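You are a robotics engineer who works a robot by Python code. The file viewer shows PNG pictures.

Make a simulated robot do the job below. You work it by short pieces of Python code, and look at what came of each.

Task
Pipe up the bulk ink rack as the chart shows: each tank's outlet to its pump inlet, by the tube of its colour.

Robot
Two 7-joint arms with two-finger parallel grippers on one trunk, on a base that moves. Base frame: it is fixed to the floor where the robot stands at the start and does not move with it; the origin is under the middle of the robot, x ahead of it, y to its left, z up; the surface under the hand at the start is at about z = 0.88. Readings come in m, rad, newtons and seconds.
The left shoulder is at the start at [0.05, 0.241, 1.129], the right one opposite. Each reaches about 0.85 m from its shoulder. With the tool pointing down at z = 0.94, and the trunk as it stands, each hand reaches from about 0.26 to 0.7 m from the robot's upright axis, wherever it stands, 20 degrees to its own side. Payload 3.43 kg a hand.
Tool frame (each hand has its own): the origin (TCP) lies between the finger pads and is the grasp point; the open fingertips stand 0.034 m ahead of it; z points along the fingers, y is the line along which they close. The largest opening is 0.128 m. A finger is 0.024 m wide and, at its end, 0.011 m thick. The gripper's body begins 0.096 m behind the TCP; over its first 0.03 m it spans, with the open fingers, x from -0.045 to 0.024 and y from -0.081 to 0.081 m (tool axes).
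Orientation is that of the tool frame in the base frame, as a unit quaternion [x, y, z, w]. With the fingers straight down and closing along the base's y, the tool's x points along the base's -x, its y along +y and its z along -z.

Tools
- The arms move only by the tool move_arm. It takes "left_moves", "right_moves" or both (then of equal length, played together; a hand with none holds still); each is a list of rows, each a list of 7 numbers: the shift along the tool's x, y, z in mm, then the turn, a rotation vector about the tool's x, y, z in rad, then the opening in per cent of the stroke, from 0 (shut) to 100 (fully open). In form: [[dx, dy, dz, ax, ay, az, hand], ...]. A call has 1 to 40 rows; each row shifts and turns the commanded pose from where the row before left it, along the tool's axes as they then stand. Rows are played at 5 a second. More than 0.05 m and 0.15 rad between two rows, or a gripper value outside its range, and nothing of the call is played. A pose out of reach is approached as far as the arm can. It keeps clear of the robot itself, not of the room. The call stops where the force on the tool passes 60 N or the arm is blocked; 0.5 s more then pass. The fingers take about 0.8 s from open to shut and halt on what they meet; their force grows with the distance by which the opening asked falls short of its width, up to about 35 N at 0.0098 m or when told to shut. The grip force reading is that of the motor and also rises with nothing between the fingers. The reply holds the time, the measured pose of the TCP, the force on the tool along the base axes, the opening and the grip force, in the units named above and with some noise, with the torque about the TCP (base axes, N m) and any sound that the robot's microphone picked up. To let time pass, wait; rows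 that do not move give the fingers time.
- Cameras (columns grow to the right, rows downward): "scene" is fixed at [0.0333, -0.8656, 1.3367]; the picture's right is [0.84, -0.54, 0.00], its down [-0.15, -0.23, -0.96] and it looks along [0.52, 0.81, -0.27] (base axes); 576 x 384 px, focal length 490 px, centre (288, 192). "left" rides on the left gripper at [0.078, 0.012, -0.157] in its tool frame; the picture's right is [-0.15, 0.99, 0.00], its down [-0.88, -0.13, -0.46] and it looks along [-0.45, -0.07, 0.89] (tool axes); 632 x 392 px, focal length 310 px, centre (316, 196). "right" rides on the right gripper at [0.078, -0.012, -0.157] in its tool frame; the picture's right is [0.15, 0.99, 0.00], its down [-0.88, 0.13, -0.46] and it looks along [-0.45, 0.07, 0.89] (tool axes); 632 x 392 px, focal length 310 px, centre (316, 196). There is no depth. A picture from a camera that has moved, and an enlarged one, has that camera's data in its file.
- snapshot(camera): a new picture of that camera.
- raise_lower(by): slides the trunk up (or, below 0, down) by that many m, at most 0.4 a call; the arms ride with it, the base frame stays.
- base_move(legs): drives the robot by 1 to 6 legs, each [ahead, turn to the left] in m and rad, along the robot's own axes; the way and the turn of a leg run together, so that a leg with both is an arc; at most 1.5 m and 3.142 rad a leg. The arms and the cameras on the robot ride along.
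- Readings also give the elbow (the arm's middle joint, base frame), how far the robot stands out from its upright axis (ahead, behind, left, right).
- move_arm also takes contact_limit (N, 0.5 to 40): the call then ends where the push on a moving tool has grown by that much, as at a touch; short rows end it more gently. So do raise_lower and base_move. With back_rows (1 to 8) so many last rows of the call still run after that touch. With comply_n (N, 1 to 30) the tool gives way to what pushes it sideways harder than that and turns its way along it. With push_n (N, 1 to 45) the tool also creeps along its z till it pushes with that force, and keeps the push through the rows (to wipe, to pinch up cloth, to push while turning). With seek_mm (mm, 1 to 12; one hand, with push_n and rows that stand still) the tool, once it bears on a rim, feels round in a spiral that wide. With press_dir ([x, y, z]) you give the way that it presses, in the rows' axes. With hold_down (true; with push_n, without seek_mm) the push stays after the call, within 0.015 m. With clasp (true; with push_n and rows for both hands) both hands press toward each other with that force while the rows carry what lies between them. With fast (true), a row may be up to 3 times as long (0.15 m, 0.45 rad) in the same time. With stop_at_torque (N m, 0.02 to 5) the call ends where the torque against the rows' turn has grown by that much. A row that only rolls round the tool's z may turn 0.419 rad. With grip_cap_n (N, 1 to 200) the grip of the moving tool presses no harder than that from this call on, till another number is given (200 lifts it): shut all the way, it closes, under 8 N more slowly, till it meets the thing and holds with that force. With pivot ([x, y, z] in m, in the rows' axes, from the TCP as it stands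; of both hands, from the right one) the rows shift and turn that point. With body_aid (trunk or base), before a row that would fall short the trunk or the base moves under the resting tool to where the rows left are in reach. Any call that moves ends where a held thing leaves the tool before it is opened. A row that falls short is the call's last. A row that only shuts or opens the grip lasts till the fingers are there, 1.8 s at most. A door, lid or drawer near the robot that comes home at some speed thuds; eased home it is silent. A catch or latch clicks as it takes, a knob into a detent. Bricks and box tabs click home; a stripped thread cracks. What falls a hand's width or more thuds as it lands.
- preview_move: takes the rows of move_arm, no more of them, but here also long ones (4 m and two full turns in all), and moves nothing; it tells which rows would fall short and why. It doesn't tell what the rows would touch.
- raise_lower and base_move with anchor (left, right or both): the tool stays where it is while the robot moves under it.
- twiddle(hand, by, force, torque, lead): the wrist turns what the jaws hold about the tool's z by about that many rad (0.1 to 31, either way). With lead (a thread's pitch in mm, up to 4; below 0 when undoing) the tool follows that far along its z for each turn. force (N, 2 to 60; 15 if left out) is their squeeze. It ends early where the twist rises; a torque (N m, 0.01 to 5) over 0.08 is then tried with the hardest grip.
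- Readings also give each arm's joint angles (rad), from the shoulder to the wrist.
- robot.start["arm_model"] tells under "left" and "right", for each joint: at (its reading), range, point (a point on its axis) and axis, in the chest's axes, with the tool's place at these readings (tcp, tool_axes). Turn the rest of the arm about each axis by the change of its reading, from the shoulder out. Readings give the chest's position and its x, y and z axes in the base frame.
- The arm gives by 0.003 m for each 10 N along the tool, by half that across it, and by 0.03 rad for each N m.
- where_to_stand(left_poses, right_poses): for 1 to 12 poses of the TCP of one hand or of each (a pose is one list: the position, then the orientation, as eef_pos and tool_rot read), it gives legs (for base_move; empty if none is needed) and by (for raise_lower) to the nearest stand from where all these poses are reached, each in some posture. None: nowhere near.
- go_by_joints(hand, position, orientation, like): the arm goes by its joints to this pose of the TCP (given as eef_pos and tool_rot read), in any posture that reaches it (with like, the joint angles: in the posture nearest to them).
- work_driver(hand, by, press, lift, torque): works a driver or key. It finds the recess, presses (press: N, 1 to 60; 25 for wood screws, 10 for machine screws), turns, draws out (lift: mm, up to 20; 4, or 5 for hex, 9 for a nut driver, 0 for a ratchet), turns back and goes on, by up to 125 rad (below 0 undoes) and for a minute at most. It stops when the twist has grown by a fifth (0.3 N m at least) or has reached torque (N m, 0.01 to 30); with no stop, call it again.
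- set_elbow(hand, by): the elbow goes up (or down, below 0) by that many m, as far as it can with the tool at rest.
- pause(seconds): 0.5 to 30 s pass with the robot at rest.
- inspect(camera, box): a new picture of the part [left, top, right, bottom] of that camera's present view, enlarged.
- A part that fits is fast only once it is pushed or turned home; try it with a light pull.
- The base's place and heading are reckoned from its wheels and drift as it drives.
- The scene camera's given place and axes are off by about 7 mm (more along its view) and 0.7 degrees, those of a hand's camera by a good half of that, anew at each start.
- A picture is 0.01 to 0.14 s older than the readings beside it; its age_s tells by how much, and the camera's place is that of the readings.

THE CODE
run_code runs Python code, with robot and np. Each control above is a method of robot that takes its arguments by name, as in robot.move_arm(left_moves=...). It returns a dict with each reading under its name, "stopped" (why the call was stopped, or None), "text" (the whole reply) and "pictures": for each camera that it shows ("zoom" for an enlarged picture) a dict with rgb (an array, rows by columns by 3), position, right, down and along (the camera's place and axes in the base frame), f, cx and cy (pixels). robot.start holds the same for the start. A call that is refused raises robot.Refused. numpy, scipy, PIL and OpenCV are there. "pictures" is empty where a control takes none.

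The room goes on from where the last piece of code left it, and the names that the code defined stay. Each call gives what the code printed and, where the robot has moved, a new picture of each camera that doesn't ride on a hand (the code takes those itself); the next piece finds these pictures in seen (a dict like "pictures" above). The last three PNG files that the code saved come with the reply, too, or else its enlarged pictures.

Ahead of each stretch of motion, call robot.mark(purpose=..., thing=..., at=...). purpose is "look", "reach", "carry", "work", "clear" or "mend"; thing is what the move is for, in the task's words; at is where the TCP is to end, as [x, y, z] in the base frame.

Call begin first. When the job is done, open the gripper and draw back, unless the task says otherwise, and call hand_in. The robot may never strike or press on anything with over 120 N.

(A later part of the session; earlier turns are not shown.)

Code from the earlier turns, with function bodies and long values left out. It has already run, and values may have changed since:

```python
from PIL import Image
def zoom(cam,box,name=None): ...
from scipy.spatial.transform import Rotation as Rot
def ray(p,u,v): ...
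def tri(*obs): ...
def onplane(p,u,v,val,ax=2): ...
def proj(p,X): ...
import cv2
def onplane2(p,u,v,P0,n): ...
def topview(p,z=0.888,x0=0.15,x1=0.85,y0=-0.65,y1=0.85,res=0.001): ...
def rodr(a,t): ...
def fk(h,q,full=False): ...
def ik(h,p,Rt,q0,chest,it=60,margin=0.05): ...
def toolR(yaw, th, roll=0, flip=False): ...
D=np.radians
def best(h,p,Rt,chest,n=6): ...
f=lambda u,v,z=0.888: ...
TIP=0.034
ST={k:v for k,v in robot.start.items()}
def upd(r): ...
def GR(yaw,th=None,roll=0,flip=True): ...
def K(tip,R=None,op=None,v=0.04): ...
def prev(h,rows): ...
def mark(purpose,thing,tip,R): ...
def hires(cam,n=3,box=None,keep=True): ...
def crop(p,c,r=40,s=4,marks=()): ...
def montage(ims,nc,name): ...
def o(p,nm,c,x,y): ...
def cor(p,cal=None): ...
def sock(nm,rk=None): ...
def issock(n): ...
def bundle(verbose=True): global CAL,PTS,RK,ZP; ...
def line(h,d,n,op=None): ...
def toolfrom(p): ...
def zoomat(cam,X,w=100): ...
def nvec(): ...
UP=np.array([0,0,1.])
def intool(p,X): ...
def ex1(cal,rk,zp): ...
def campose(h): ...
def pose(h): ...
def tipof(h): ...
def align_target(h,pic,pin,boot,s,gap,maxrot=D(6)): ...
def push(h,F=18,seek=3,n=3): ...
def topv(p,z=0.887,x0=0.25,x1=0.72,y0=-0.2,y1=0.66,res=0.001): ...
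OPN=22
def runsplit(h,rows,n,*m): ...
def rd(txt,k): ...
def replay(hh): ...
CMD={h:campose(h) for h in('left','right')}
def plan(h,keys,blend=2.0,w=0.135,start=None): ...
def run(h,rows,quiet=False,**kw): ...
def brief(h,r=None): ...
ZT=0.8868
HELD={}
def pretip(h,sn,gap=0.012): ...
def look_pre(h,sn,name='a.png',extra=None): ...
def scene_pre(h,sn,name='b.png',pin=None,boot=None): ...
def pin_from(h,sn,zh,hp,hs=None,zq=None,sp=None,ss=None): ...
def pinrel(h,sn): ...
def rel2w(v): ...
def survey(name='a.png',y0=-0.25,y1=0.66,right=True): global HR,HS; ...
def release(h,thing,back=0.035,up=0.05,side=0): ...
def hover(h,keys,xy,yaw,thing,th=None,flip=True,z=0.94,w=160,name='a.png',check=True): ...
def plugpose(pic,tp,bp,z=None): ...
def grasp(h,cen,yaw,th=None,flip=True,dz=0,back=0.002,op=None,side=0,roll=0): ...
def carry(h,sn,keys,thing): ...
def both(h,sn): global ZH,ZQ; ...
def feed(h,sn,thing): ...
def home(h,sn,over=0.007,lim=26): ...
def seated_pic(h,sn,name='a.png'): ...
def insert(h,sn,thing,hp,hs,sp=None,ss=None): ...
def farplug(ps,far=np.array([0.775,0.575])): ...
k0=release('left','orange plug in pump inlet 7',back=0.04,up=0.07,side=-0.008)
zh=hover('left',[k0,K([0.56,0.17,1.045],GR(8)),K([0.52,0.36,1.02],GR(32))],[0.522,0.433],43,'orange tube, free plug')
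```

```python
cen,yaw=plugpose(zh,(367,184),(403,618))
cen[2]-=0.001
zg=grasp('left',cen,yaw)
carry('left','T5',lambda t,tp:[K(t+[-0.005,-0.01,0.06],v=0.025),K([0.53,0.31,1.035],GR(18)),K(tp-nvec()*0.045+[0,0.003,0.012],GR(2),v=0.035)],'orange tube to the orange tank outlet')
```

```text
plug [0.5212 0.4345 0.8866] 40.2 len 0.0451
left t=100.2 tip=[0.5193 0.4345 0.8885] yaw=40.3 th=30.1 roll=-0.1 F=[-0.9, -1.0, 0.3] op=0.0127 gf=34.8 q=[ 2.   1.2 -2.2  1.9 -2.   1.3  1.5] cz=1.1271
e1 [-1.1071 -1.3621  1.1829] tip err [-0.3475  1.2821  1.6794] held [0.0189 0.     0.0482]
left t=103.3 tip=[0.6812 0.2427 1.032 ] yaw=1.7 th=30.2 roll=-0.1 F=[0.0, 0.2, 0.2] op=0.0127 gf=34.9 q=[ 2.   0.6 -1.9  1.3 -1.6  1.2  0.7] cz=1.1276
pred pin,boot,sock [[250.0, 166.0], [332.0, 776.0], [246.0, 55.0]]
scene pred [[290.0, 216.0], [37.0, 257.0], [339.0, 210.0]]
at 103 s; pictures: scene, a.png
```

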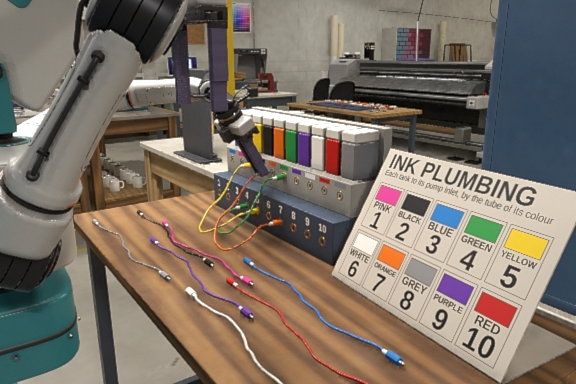

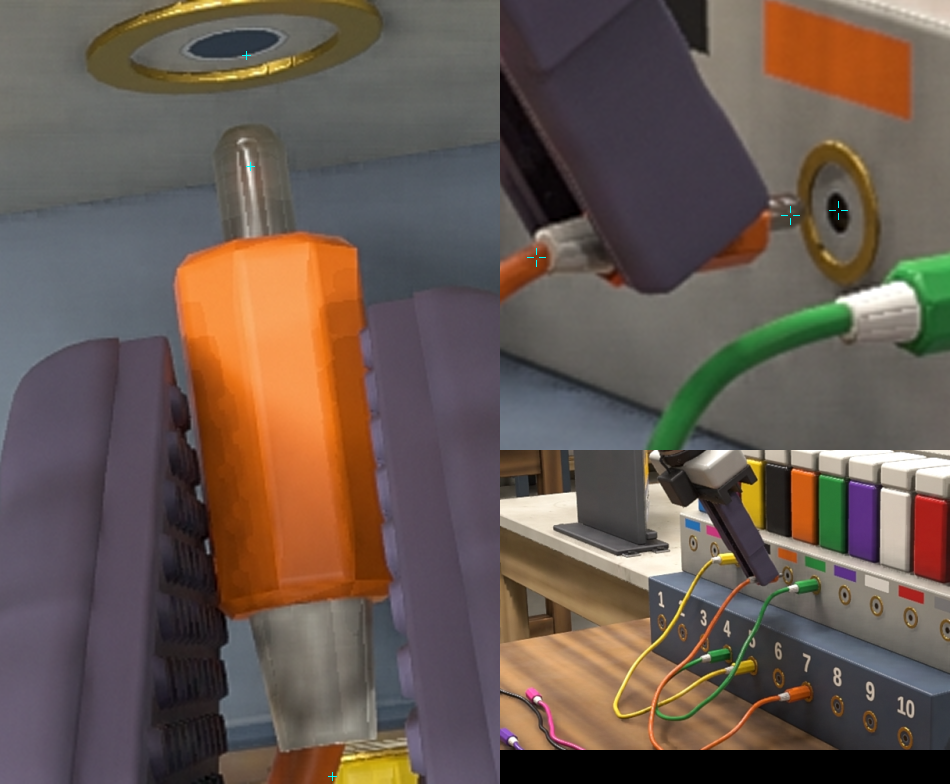

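```python
ok=insert('left','T5','orange plug into the orange tank outlet',(246,128),(236,44),(303,212),(338,213))
survey('b.png',y0=-0.1)
```

```text
pin rel sock: along -6.6 left 0.1 up 1.0
at mouth [-4.0992 -1.7955  0.4212]
fed [ 2.829  -0.4481  0.0651] [-4.2, -1.3, -0.5] 
left t=107.4 tip=[0.6972 0.2433 1.032 ] yaw=1.5 th=29.3 roll=-0.1 F=[-14.7, -2.1, 0.5] op=0.0126 gf=34.9 q=[ 2.   0.5 -1.8  1.1 -1.5  1.2  0.6] cz=1.1259
  >> heard: snap
home [9.3724 0.1288 0.6339]
SNAP
at 107 s; pictures: scene, a.png, b.png
```

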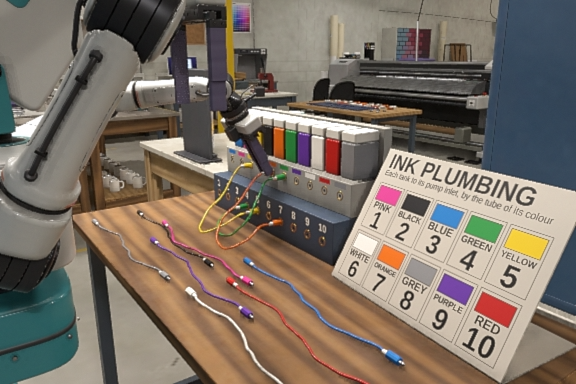

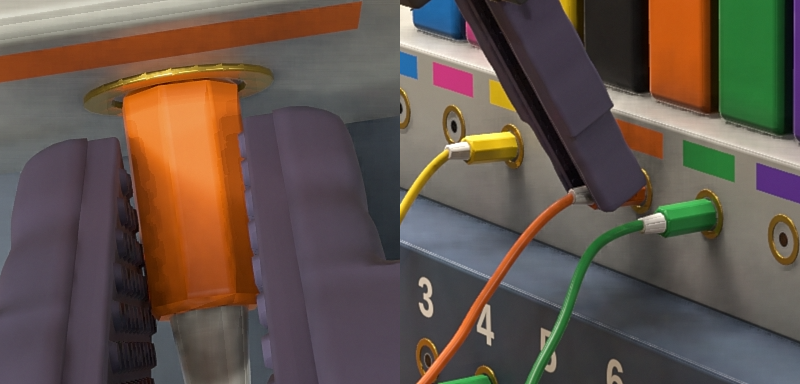

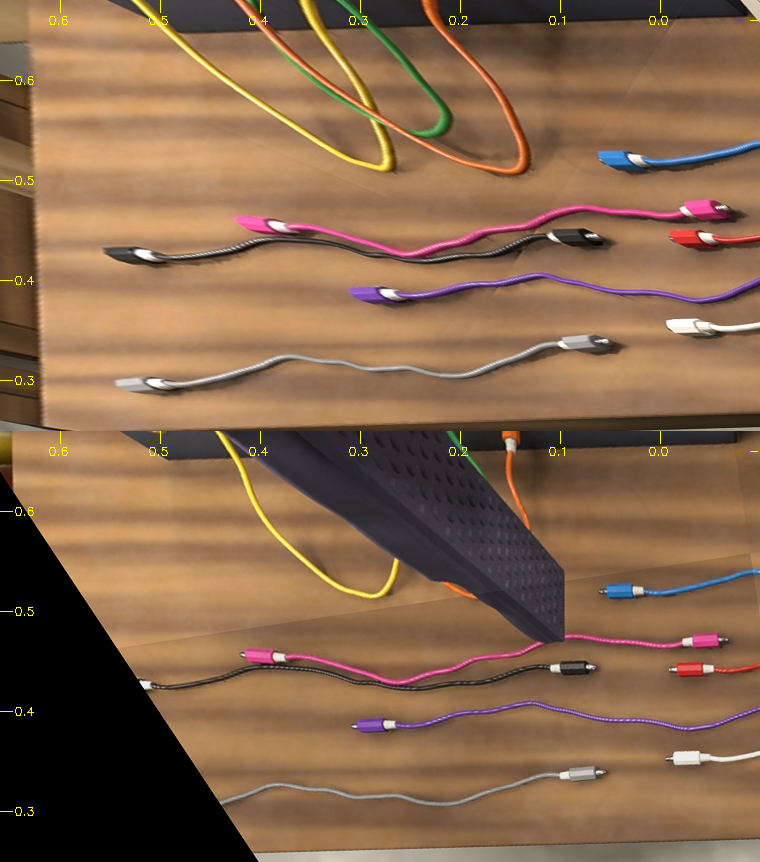

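```python
t=tipof('left');k0=K(t+rel2w([-0.04,0,0.045]),None,v=0.025)
for th in (30,26,22):
    rows,_=plan('left',[k0,K([0.53,0.13,1.03],GR(55,th)),K([0.521,0.038,0.94],GR(90,th)),K([0.521,0.038,0.887],GR(92,th))])
    print(th,end=' ');prev('left',rows)
```

```text
30 18 rows; every row is in reach
26 18 rows; every row is in reach
22 18 rows; every row is in reach
at 107 s; pictures: scene
```

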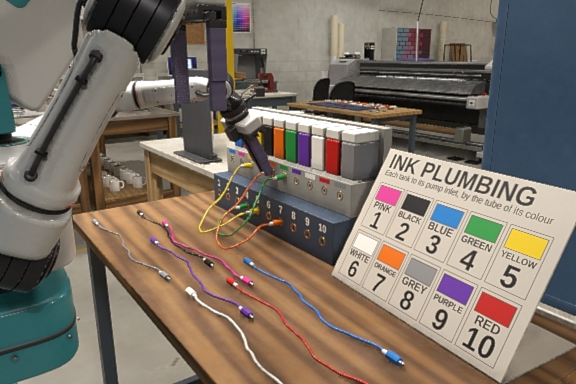

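```python
k0=release('left','orange plug in the orange tank outlet',back=0.04,up=0.045)
zh=hover('left',[k0,K([0.535,0.11,1.035],GR(55))],[0.521,0.038],90,'blue tube, left plug');print(ST['left_elbow'],ST['right_eef_pos'])
```

```text
left t=112.1 tip=[0.5196 0.0392 0.9397] yaw=90.0 th=30.1 roll=-0.1 F=[0.2, 0.7, -0.2] op=0.0284 gf=0.1 q=[ 1.9 -0.3 -2.   0.8 -1.3  1.9  2.5] cz=1.128
[0.3343, 0.1371, 1.1986] [0.3517, -0.1214, 1.2931]
at 112 s; pictures: scene, a.png
```

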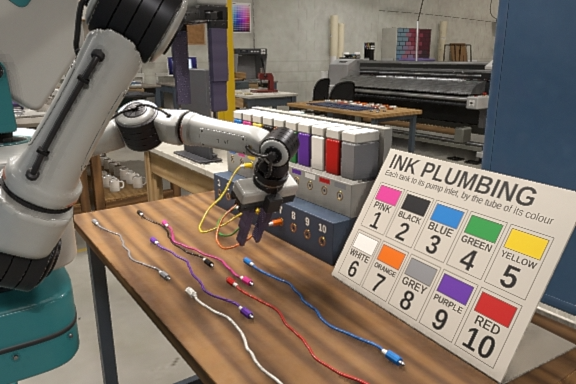

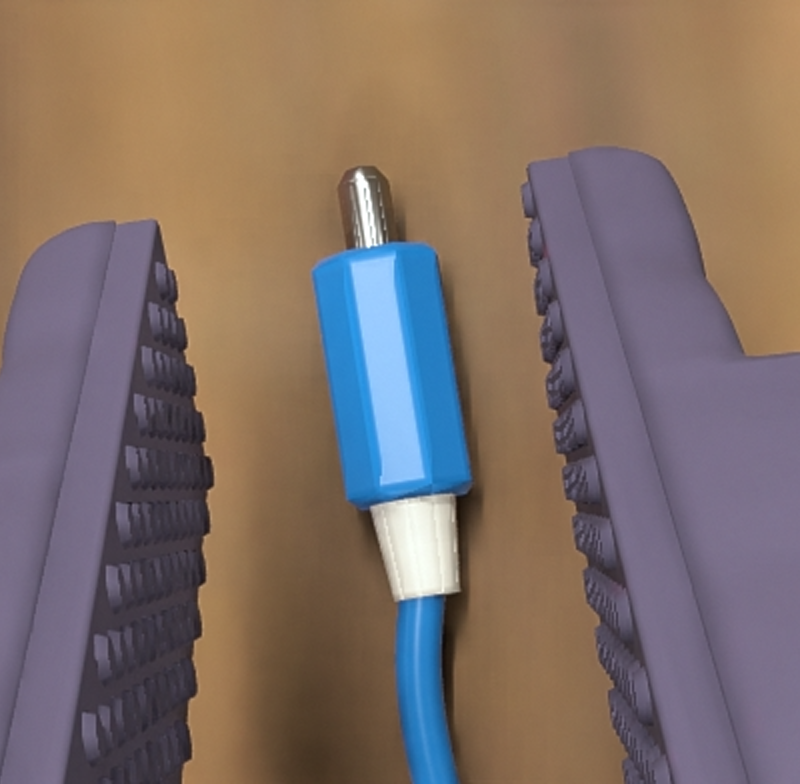

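```python
cen,yaw=plugpose(zh,(362,167),(426,596))
cen[2]-=0.001
zg=grasp('left',cen,yaw,back=0.0015,dz=-0.0003)
carry('left','P3',lambda t,tp:[K(t+[-0.003,0.02,0.06],GR(85),v=0.025),K([0.505,0.24,0.985],GR(50),v=0.035),K([0.525,0.395,0.965],GR(12),v=0.035),K(tp+rel2w([-0.012,0.045,0.008]),GR(2),v=0.03)],'blue tube to pump inlet 3')
```

```text
plug [0.52   0.0407 0.8866] 90.9 len 0.0451
left t=114.4 tip=[0.5197 0.0386 0.8864] yaw=90.7 th=30.2 roll=-0.1 F=[-0.2, 0.2, -0.7] op=0.0124 gf=34.2 q=[ 1.8 -0.3 -2.   0.8 -1.4  1.8  2.5] cz=1.128
e1 [-0.2408  1.0415  2.2176] tip err [-0.33   -0.6145 -0.0591] held [0.0204 0.     0.0468]
left t=119.1 tip=[0.6263 0.3515 0.9291] yaw=1.6 th=30.1 roll=0.2 F=[-1.0, -0.2, 0.2] op=0.0124 gf=34.7 q=[ 2.   1.  -2.1  1.6 -1.6  1.   0.7] cz=1.1272
pred pin,boot,sock [[250.0, 169.0], [332.0, 784.0], [226.0, 46.0]]
scene pred [[290.0, 213.0], [41.0, 260.0], [337.0, 197.0]]
at 119 s; pictures: scene, a.png
```

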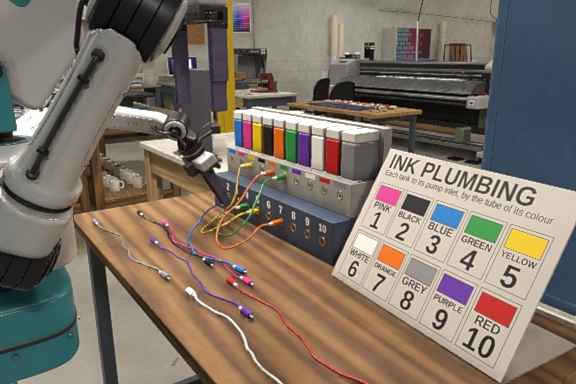

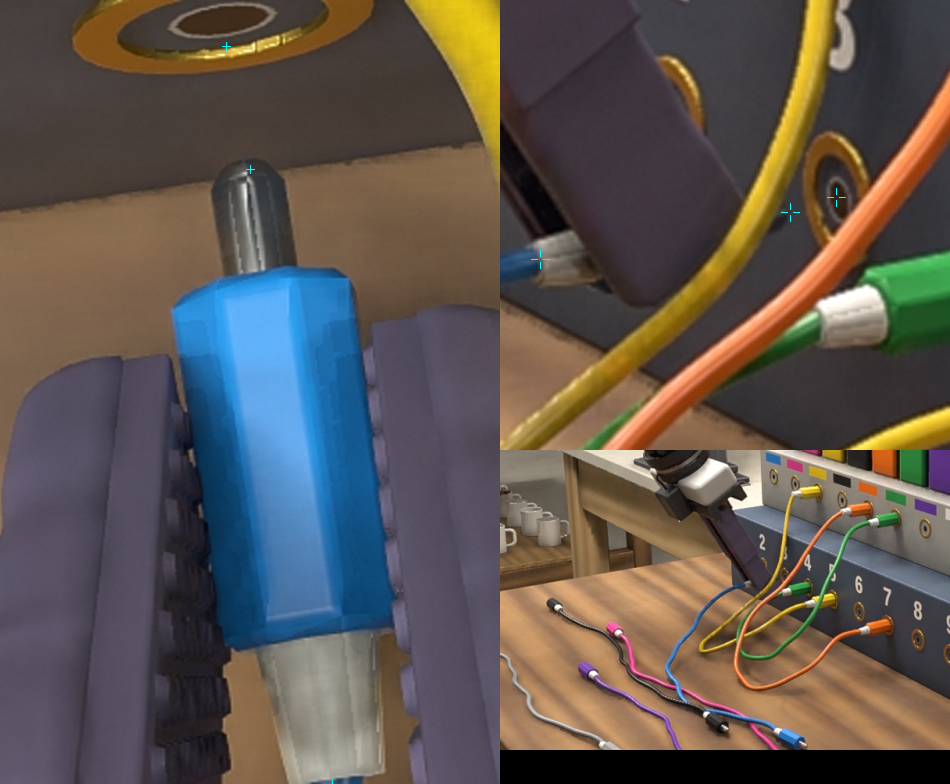

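```python
w1=zoomat('left',sock('P3')-nvec()*0.03,260);Image.fromarray(w1['rgb']).save('a.png')
```

```text
at 119 s; pictures: a.png
```

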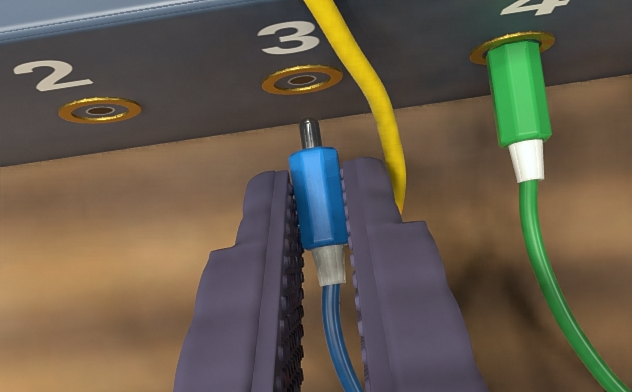

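```python
ok=insert('left','P3','blue plug into pump inlet 3',(247,163),(223,20),(286,212),(337,199))
survey('b.png',y0=-0.15,y1=0.6)
```

```text
pin rel sock: along -10.5 left -0.3 up -0.4
at mouth [-2.6569 -0.2495 -1.0236]
fed [ 0.9439  1.2426 -0.7845] [-3.3, -0.4, 0.4] 
NO SNAP
at 123 s; pictures: scene, a.png, b.png
```

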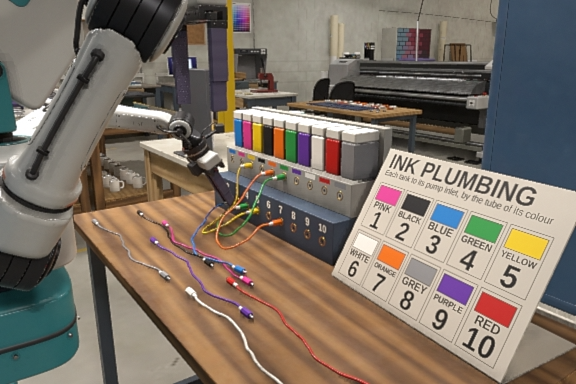

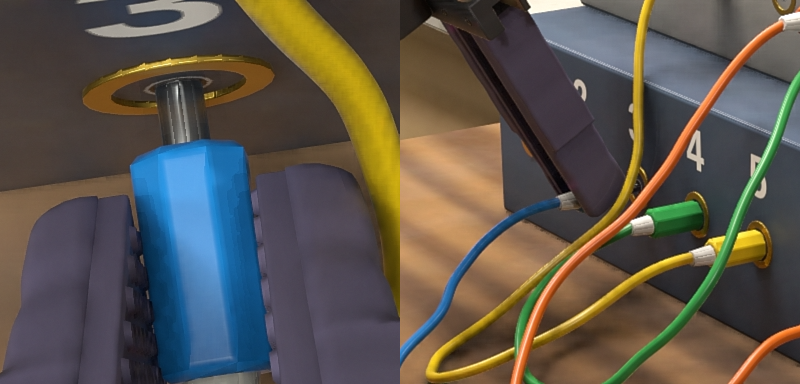

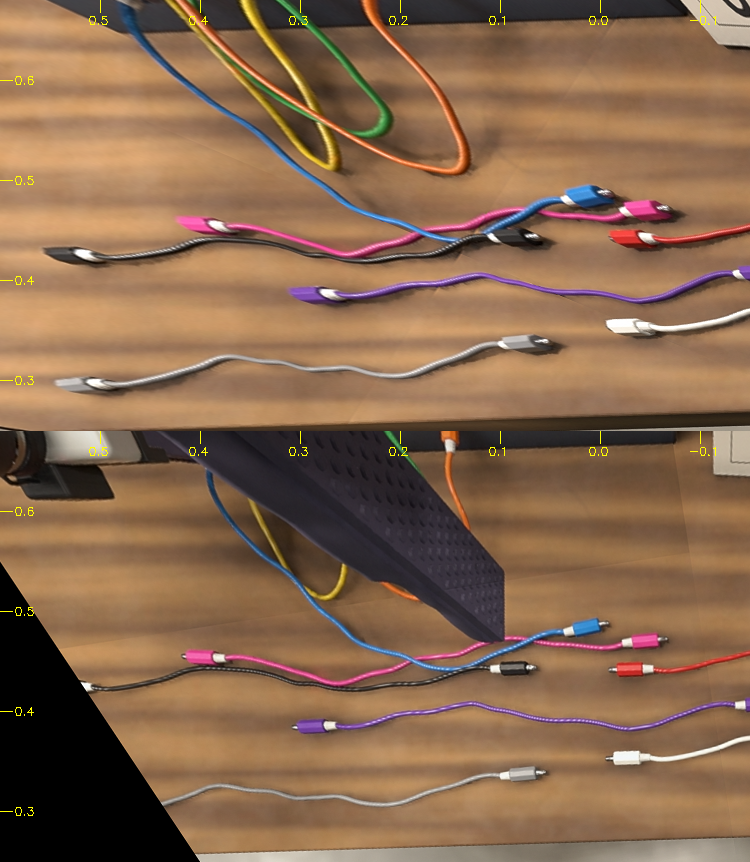

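```python
r,e=home('left','P3',over=0.0065);seated_pic('left','P3')
```

```text
left t=124.8 tip=[0.6467 0.3521 0.93  ] yaw=1.7 th=29.1 roll=0.1 F=[-15.0, -0.7, 2.1] op=0.0124 gf=35.2 q=[ 2.   0.9 -2.1  1.5 -1.6  1.   0.6] cz=1.1273
  >> heard: snap
home [ 9.9008 -0.2932  0.1296]
at 125 s; pictures: scene, a.png
```

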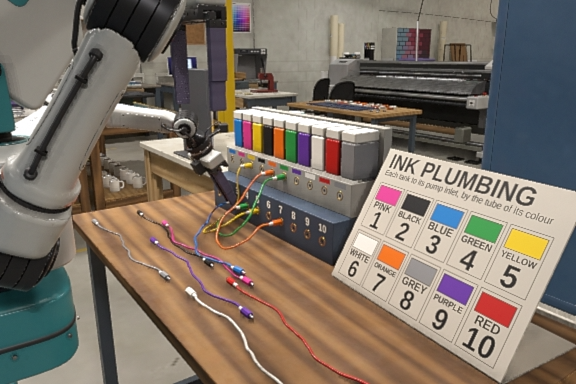

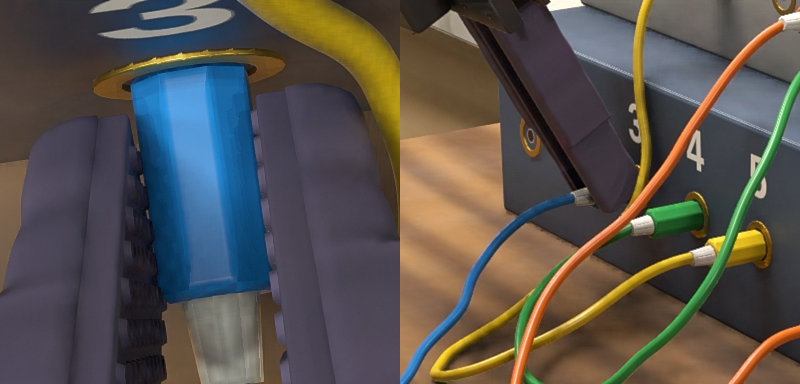

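```python
survey('b.png',y0=-0.12,y1=0.2)
k0=release('left','blue plug in pump inlet 3',back=0.045,up=0.06,side=0.012)
zh=hover('left',[k0,K([0.53,0.33,1.02],GR(-15)),K([0.495,0.08,0.99],GR(-68))],[0.486,0.014],-78,'blue tube, free plug',w=200)
```

```text
left t=130.3 tip=[0.487  0.0132 0.942 ] yaw=-78.1 th=30.2 roll=0.1 F=[0.5, -0.1, 0.5] op=0.0285 gf=0.1 q=[ 1.9  0.6 -1.9  1.7 -1.1  0.9 -0.3] cz=1.1259
at 130 s; pictures: scene, b.png, a.png
```

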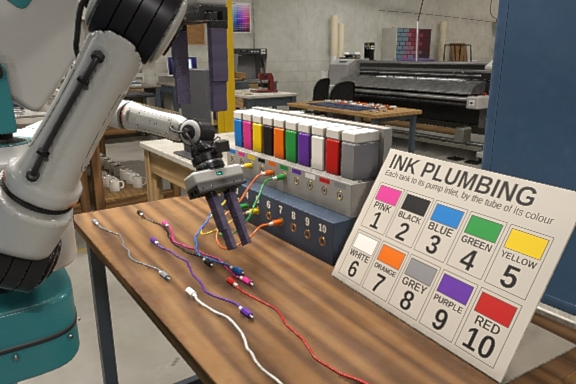

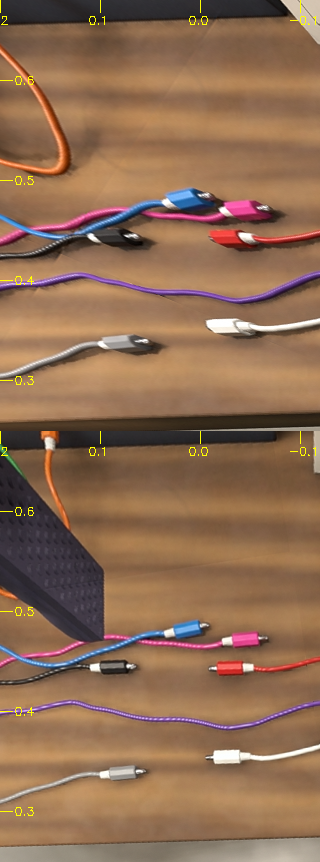

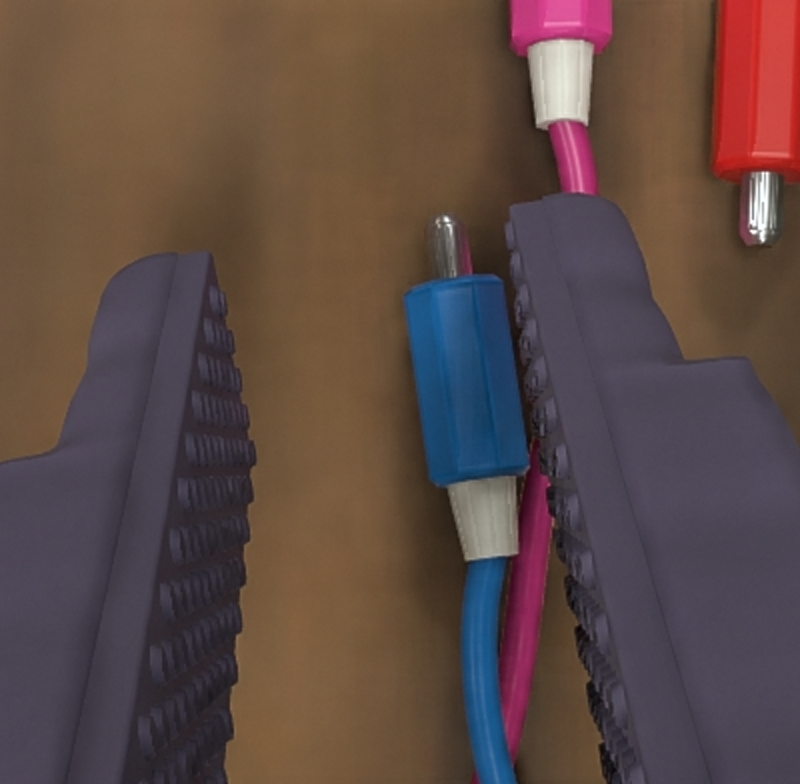

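```python
cen,yaw=plugpose(zh,(442,215),(491,557))
def nudge(h,cen,yaw,side,thing):
    R=GR(yaw);a=np.array([np.cos(D(yaw)),np.sin(D(yaw)),0]);l=np.cross(UP,a);t=np.r_[cen[:2],ZT+0.0056]+a*0.003
    mark('work','slide '+thing+' clear of the next tube',t+l*side,R)
    rows,_=plan(h,[K(t+UP*0.02,R,None,v=0.02),K(t,R,v=0.012)],blend=1.5)
    run(h,rows+[[0,0,0,0,0,0,8]])
    rows,_=plan(h,[K(t+l*side+UP*0.0005,R,v=0.012)],blend=1)
    run(h,rows+[[0,0,0,0,0,0,OPN]])
    z=zoomat(h,cen+l*side,160);Image.fromarray(cv2.resize(z['rgb'],None,fx=2,fy=2,interpolation=cv2.INTER_CUBIC)[:,232:1032]).save('a.png');return z
zh=nudge('left',cen,yaw,0.022,'the blue plug')
```

```text
plug [0.4784 0.0114 0.8866] -77.7 len 0.0452
left t=132.2 tip=[0.4786 0.0072 0.8932] yaw=-77.6 th=30.2 roll=0.2 F=[0.2, -0.9, 0.2] op=0.0133 gf=9.4 q=[ 1.8  0.6 -1.9  1.8 -1.2  0.8 -0.3] cz=1.1258
left t=133.7 tip=[0.4999 0.0132 0.8918] yaw=-77.5 th=30.1 roll=0.3 F=[0.7, -0.2, -0.6] op=0.0279 gf=0.0 q=[ 1.8  0.6 -1.9  1.7 -1.2  0.9 -0.4] cz=1.1258
at 134 s; pictures: scene, a.png
```

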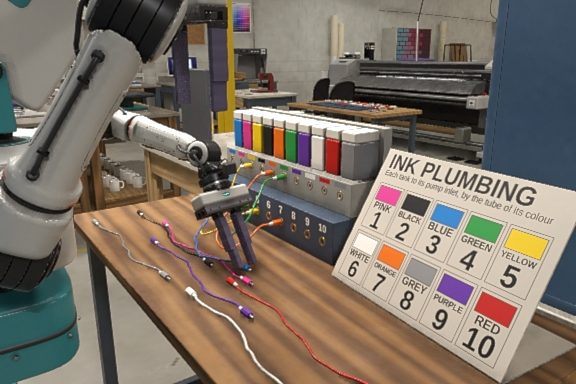

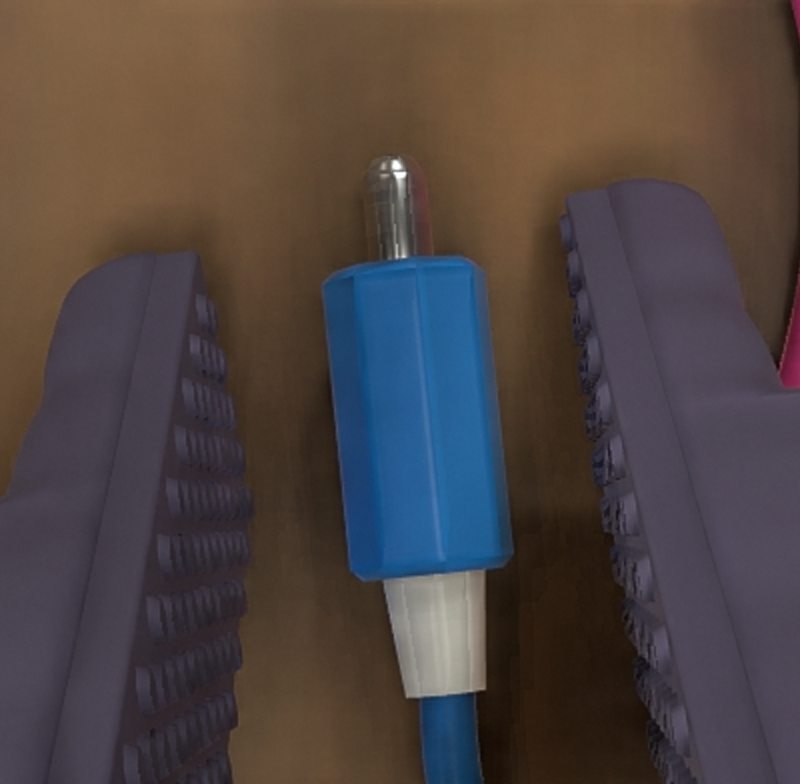

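```python
def grasp(h,cen,yaw,th=None,flip=True,dz=-0.0003,back=0.0015,op=None,side=0,roll=0):
    R=GR(yaw,th,roll,flip);a=np.array([np.cos(D(yaw)),np.sin(D(yaw)),0]);t=np.r_[cen[:2],ZT+dz]-a*back+np.cross(UP,a)*side
    if th is not None: t[2]+=0.012*(np.sin(D(th))-0.5)
    pre=[K(t+UP*0.022,R,None,v=0.02)] if tipof(h)[2]>t[2]+0.025 else []
    rows,_=plan(h,pre+[K(t+UP*0.002,R,v=0.012)],blend=1.5)
    if op is not None:
        for w in rows:w[6]=op
    run(h,rows,quiet=True)
    now=tipof(h);F=np.array(ST[h+'_ft_force'])
    if np.linalg.norm(F)>4: brief(h);raise Exception('touched something on the way down')
    e=t-now;d=np.r_[0.2*e[:2],-0.002+0.4*(e[2]+0.002)]
    r=run(h,line(h,d,1)+[[0,0,0,0,0,0,0]])
    z=zoomat(h,tipof(h),120);p,Rm=z['tool'];tp=p+TIP*Rm[:,2]
    HELD[h]=dict(pin=Rm.T@(np.r_[(cen+a*0.022)[:2],cen[2]-0.001]-p)*[1,0,1],boot=Rm.T@(np.r_[(cen-a*0.023)[:2],cen[2]-0.001]-p)*[1,0,1],th=th,flip=flip)
    print('e1',-e*1000,'tip err',(tp-t)*1000,'held',HELD[h]['pin'])
    if not 0.011<ST[h+'_opening']<0.0155:
        Image.fromarray(z['rgb']).save('a.png');raise Exception('odd grip')
    return z
cen,yaw=plugpose(zh,(392,157),(446,694))
mark('reach','blue tube, free plug',cen,GR(yaw))
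zg=grasp('left',cen,yaw,side=0.002)
carry('left','T1',lambda t,tp:[K(t+[-0.003,0.02,0.06],v=0.025),K([0.47,0.24,1.03],GR(-45)),K([0.54,0.43,1.05],GR(-8)),K(tp-nvec()*0.04+[0,0,0.005],GR(2),v=0.035)],'blue tube to the blue tank outlet')
```

```text
plug [0.4984 0.0174 0.8866] -79.4 len 0.0455
left t=135.5 tip=[0.4989 0.0207 0.887 ] yaw=-79.3 th=29.9 roll=-0.2 F=[0.5, 0.2, -1.1] op=0.0122 gf=34.7 q=[ 1.8  0.6 -1.9  1.7 -1.2  0.9 -0.4] cz=1.1258
e1 [0.2863 0.1726 1.8839] tip err [-1.1495  1.4674  0.5481] held [0.0211 0.     0.0478]
left t=140.0 tip=[0.6705 0.4657 1.0292] yaw=1.6 th=30.1 roll=0.0 F=[0.3, -0.3, -0.4] op=0.0121 gf=35.0 q=[ 2.1  0.9 -2.   1.  -1.4  1.2  0.1] cz=1.1248
pred pin,boot,sock [[251.0, 192.0], [333.0, 806.0], [237.0, 46.0]]
scene pred [[286.0, 218.0], [50.0, 250.0], [341.0, 204.0]]
at 140 s; pictures: scene, a.png
```

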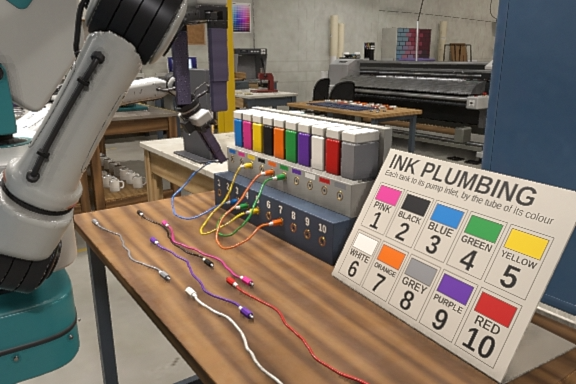

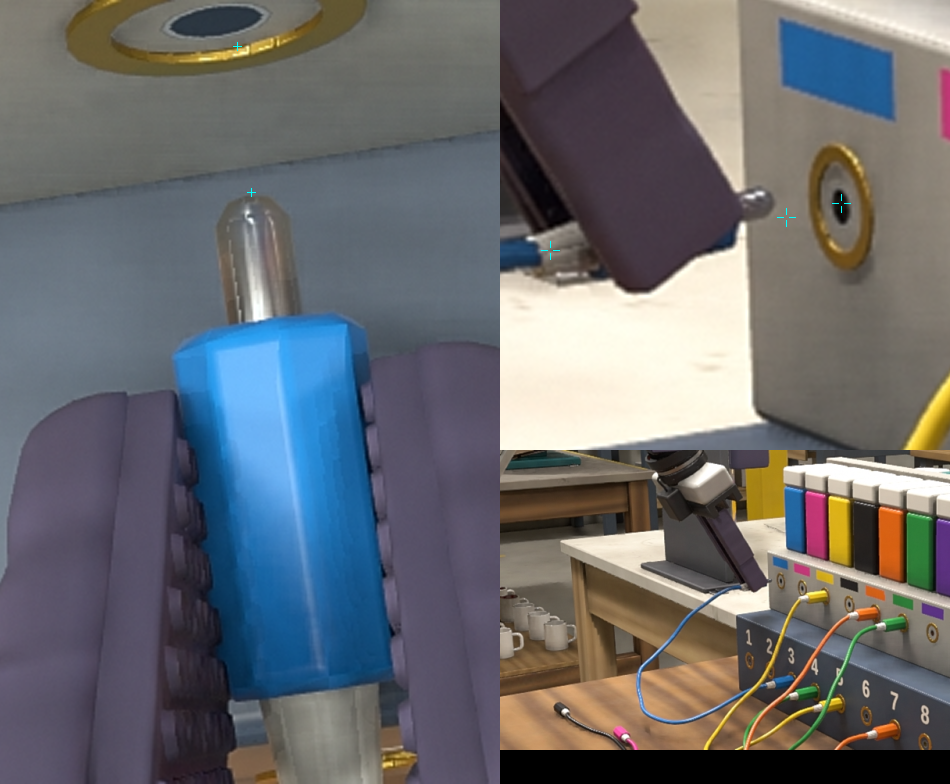

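```python
def feed(h,sn,thing,pitch=0):
    e=pinrel(h,sn);mark('work','push '+thing,tipof(h)+rel2w([0.009-e[0],0,0]),pose(h)[1])
    p,R=CMD[h];R2=Rot.from_rotvec(np.cross(UP,nvec())*D(pitch)).as_matrix()@R
    p2=p+R@HELD[h]['pin']+rel2w([-0.003-e[0],-0.9*e[1],-0.9*e[2]])-R2@HELD[h]['pin']
    rows,_=plan(h,[K(p2+TIP*R2[:,2],R2,v=0.008)],blend=0.8,w=0.05)
    run(h,rows+[[0,0,0,0,0,0,0]],quiet=True)
    e=pinrel(h,sn);print('at mouth',e*1000)
    rows=line(h,rel2w([0.0008,-0.3*e[1],-0.3*e[2]]),1)+line(h,rel2w([0.0038+0.003-0.5*(e[0]+0.003)-0.0008,0,0]),4)
    r=run(h,rows,contact_limit=6,quiet=True);e=pinrel(h,sn);t=bool(r['stopped'] or 'a touch' in r['text']);print('fed',e*1000,ST[h+'_ft_force'],'touch' if t else '');return r,e,t
def insert(h,sn,thing,hp,hs,sp=None,ss=None,pitch=0):
    pin_from(h,sn,ZH,hp,hs,ZQ if sp is not None else None,sp,ss)
    r,e,t=feed(h,sn,thing,pitch);ok=False
    if not t and -np.array(ST[h+'_ft_force'])@nvec()<5.5:
        r,e=home(h,sn,over=0.0068);ok='snap' in r['text']
    seated_pic(h,sn);print('SNAP' if ok else 'NO SNAP');return ok
ok=insert('left','T1','blue plug into the blue tank outlet',(251,201),(216,21),(272,202),(341,206),pitch=4)
survey('b.png',y0=-0.15,y1=0.62)
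```

```text
pin rel sock: along -14.0 left -0.8 up 2.5
at mouth [-3.6255 -0.9854 -0.0914]
left t=143.1 tip=[0.686  0.4664 1.028 ] yaw=1.5 th=25.6 roll=0.1 F=[-1.1, -1.0, -1.7] op=0.0121 gf=34.9 q=[ 2.   0.7 -2.   0.7 -1.3  1.3 -0. ] cz=1.1248
  >> stopped in row 5 (left hand): the force on the tool changed by as much as was asked; the commanded pose now lies on the row's line, as far along as the tool got
fed [ 1.5778 -0.6043 -0.4309] [-1.1, -1.0, -1.7] touch
NO SNAP
at 143 s; pictures: scene, a.png, b.png
```

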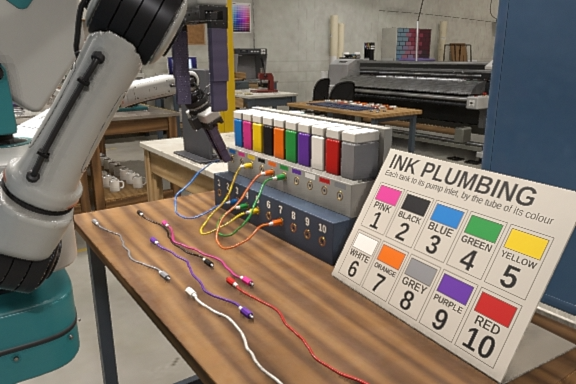

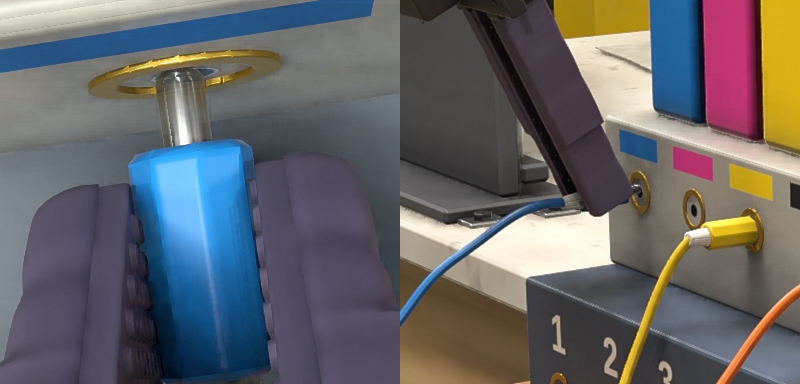

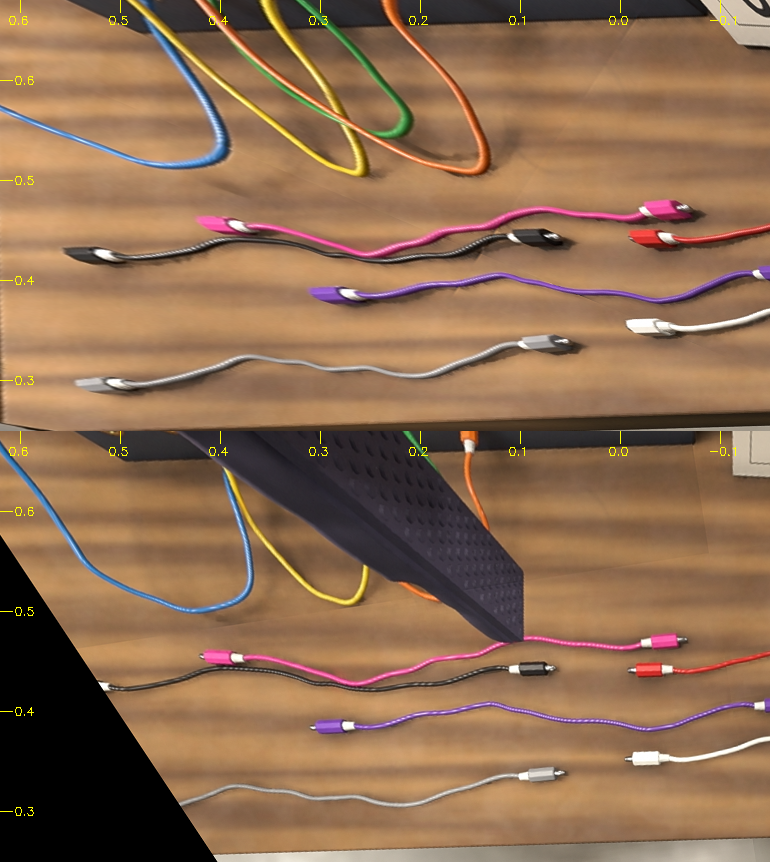

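```python
def close_look(h,sn):
    s=sock(sn);a=zoomat(h,s-nvec()*0.004,104);q=zoomat('scene',s,96)
    Image.fromarray(np.hstack([crop(a,proj(cor(a),s-nvec()*0.003),75,3),crop(q,proj(cor(q),s-nvec()*0.003),45,5)])).save('a.png')
close_look('left','T1')
```

```text
at 143 s; pictures: a.png
```

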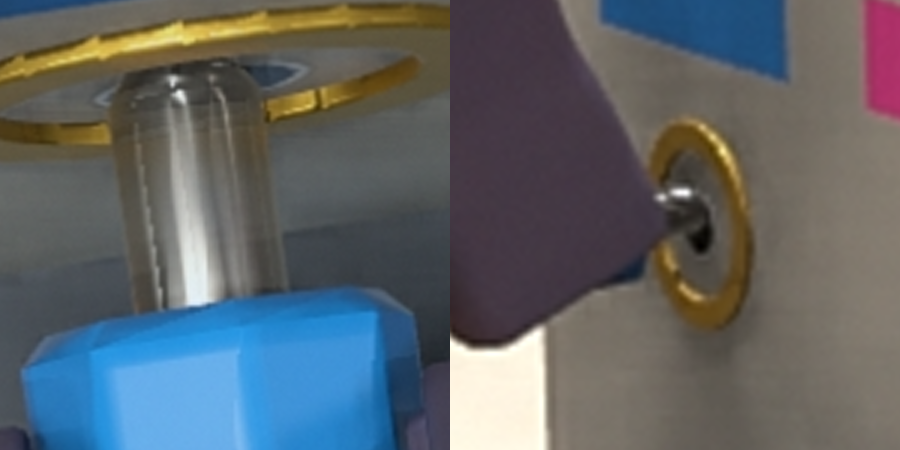

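```python
def refeed(h,sn,left,up):
    run(h,line(h,rel2w([-0.0008,left*0.5,up*0.5]),1)+line(h,rel2w([0,left*0.5,up*0.5]),1),quiet=True)
    r=run(h,line(h,nvec()*0.004,3),contact_limit=6)
    p,R=pose(h);t=bool(r['stopped'] or 'a touch' in r['text']);ok=False
    if not t and -np.array(ST[h+'_ft_force'])@nvec()<5.5:
        HELD[h]['pin']=R.T@(sock(sn)+nvec()*0.002-p)
        r,e=home(h,sn,over=0.0068);ok='snap' in r['text'];seated_pic(h,sn)
    else: close_look(h,sn)
    print('SNAP' if ok else 'NO SNAP');return ok
ok=refeed('left','T1',-0.0006,-0.0018)
```

```text
left t=144.6 tip=[0.6879 0.4668 1.0262] yaw=1.4 th=25.5 roll=0.0 F=[-4.5, -1.0, -1.9] op=0.0121 gf=34.8 q=[ 2.   0.7 -2.   0.7 -1.3  1.3 -0. ] cz=1.1248
left t=146.9 tip=[0.6959 0.466  1.0263] yaw=1.4 th=24.5 roll=0.3 F=[-12.9, -1.7, -2.2] op=0.0121 gf=35.1 q=[ 1.9  0.6 -1.9  0.5 -1.3  1.3 -0.1] cz=1.1262
  >> heard: snap
home [10.0841 -0.9197 -0.246 ]
SNAP
at 147 s; pictures: scene, a.png
```

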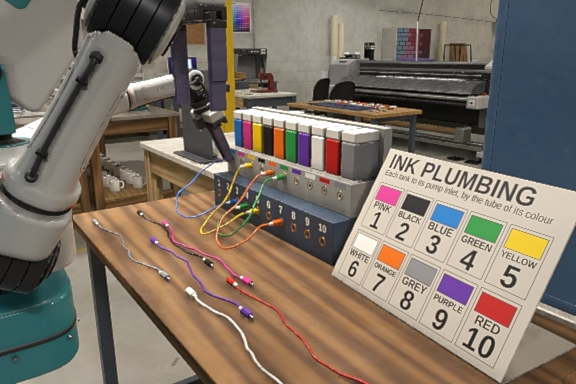

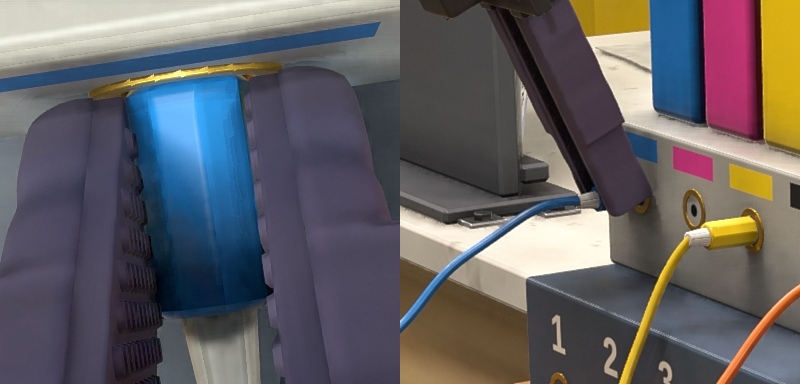

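```python
k0=release('left','blue plug in the blue tank outlet',back=0.04,up=0.045)
zh=hover('left',[k0,K([0.48,0.52,1.03],GR(62))],[0.426,0.533],88,'black tube, left plug')
zq3=zoomat('scene',[0.6,0.38,0.97],150);Image.fromarray(zq3['rgb']).save('b.png')
```

```text
left t=151.6 tip=[0.4259 0.5306 0.9385] yaw=88.2 th=30.2 roll=0.1 F=[0.2, -0.2, -0.3] op=0.0285 gf=0.2 q=[ 2.2  1.2 -2.2  1.8 -1.8  1.7  2. ] cz=1.125
at 152 s; pictures: scene, a.png, b.png
```

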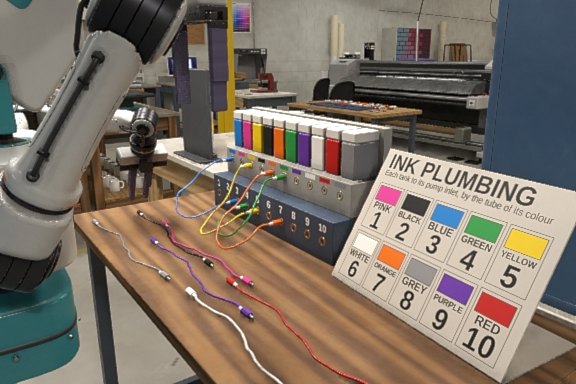

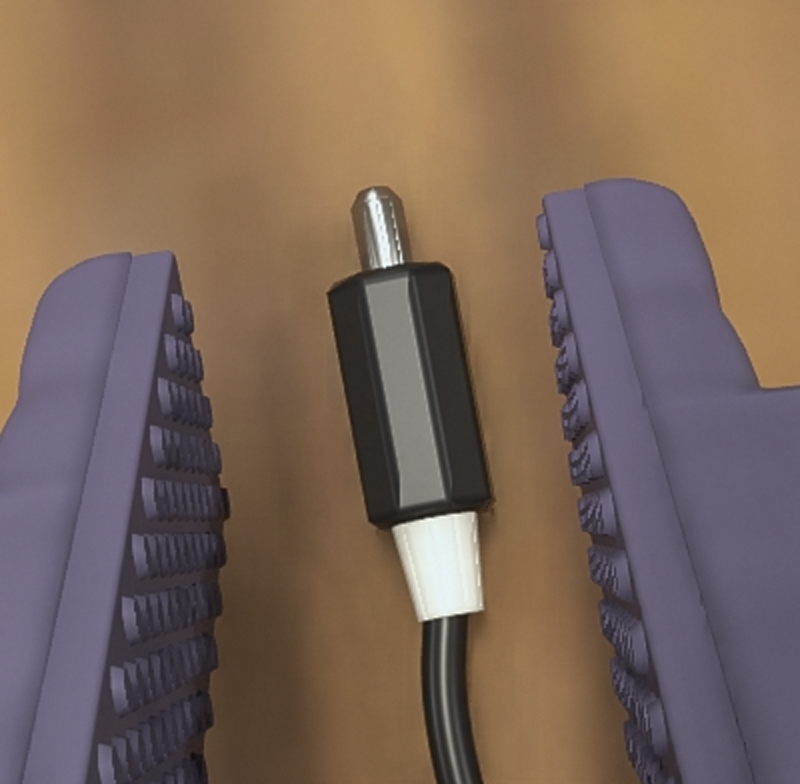

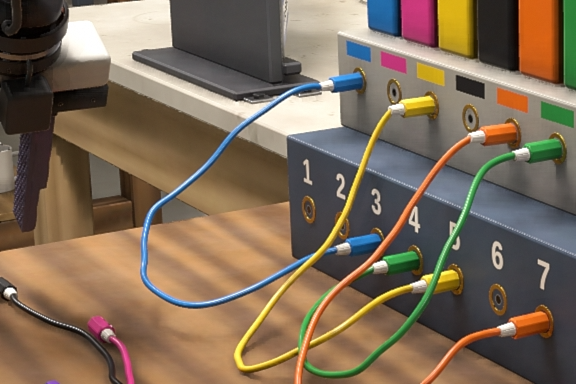

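```python
cen,yaw=plugpose(zh,(373,187),(451,615))
zg=grasp('left',cen,yaw)
carry('left','P2',lambda t,tp:[K(t+[0,-0.01,0.06],GR(yaw-8),v=0.025),K([0.45,0.44,0.995],GR(35),v=0.03),K([0.56,0.41,0.985],GR(3),v=0.035)],'black tube to pump inlet 2')
```

```text
plug [0.427  0.5333 0.8866] 90.9 len 0.0451
left t=153.8 tip=[0.4268 0.5321 0.8865] yaw=90.8 th=30.2 roll=0.1 F=[0.4, 0.2, -0.4] op=0.0125 gf=35.0 q=[ 2.1  1.2 -2.2  1.8 -1.9  1.7  2.1] cz=1.1244
e1 [-0.5858  1.2078  2.4702] tip err [-0.2011  0.3868  0.0363] held [0.0195 0.     0.0464]
left t=158.2 tip=[0.6247 0.4097 0.9311] yaw=2.1 th=30.1 roll=0.2 F=[-0.9, 0.4, 0.2] op=0.0125 gf=35.3 q=[ 2.   1.1 -2.   1.5 -1.6  1.   0.5] cz=1.127
pred pin,boot,sock [[250.0, 183.0], [332.0, 798.0], [261.0, 51.0]]
scene pred [[290.0, 212.0], [47.0, 256.0], [348.0, 211.0]]
at 158 s; pictures: scene, a.png
```

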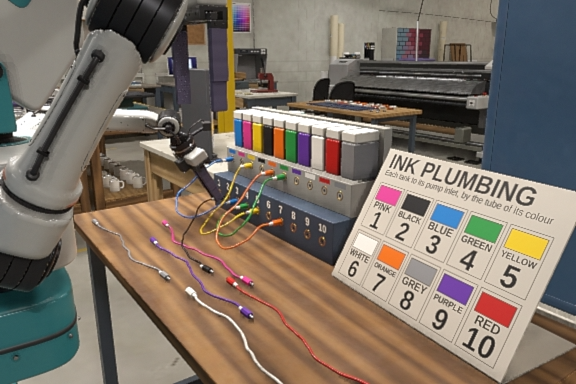

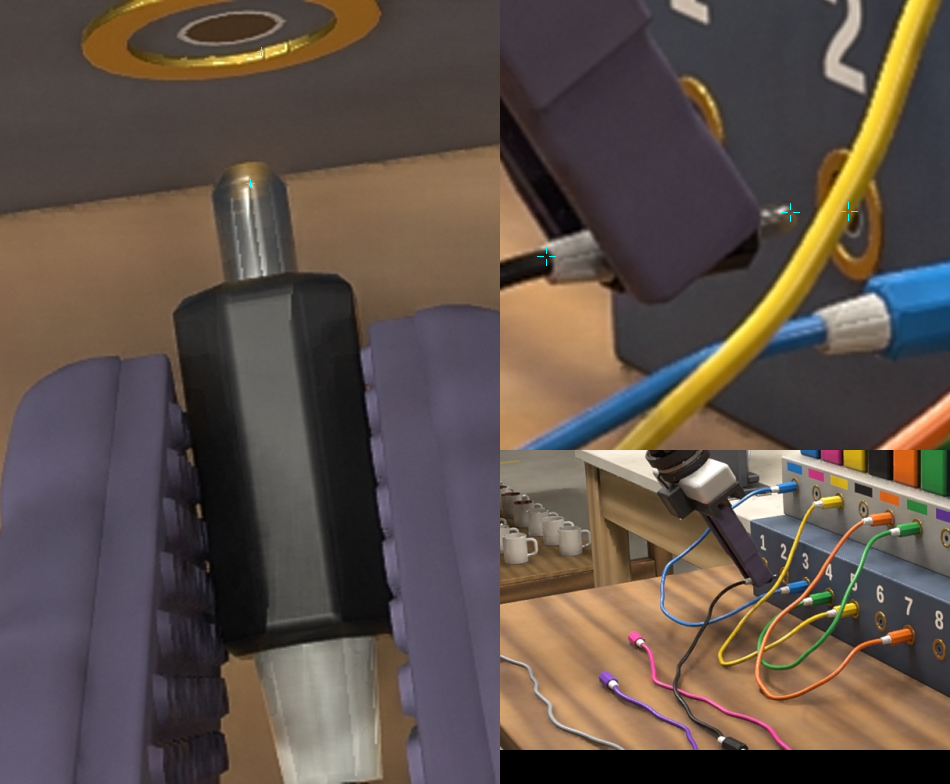

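```python
ok=insert('left','P2','black plug into pump inlet 2',(247,166),(231,29),(291,216),(349,213))
survey('b.png',y0=-0.15,y1=0.62)
```

```text
pin rel sock: along -10.5 left 0.1 up 1.3
at mouth [-2.1647 -2.0269  0.0882]
fed [ 2.2615 -0.7801 -1.0316] [-3.7, -2.8, 0.0] 
left t=162.5 tip=[0.6451 0.409  0.9296] yaw=1.8 th=29.0 roll=0.1 F=[-18.5, -1.4, 2.0] op=0.0125 gf=35.4 q=[ 1.9  1.  -2.   1.4 -1.6  1.   0.4] cz=1.1264
  >> heard: snap
home [ 9.8856 -1.3159 -0.711 ]
SNAP
at 163 s; pictures: scene, a.png, b.png
```

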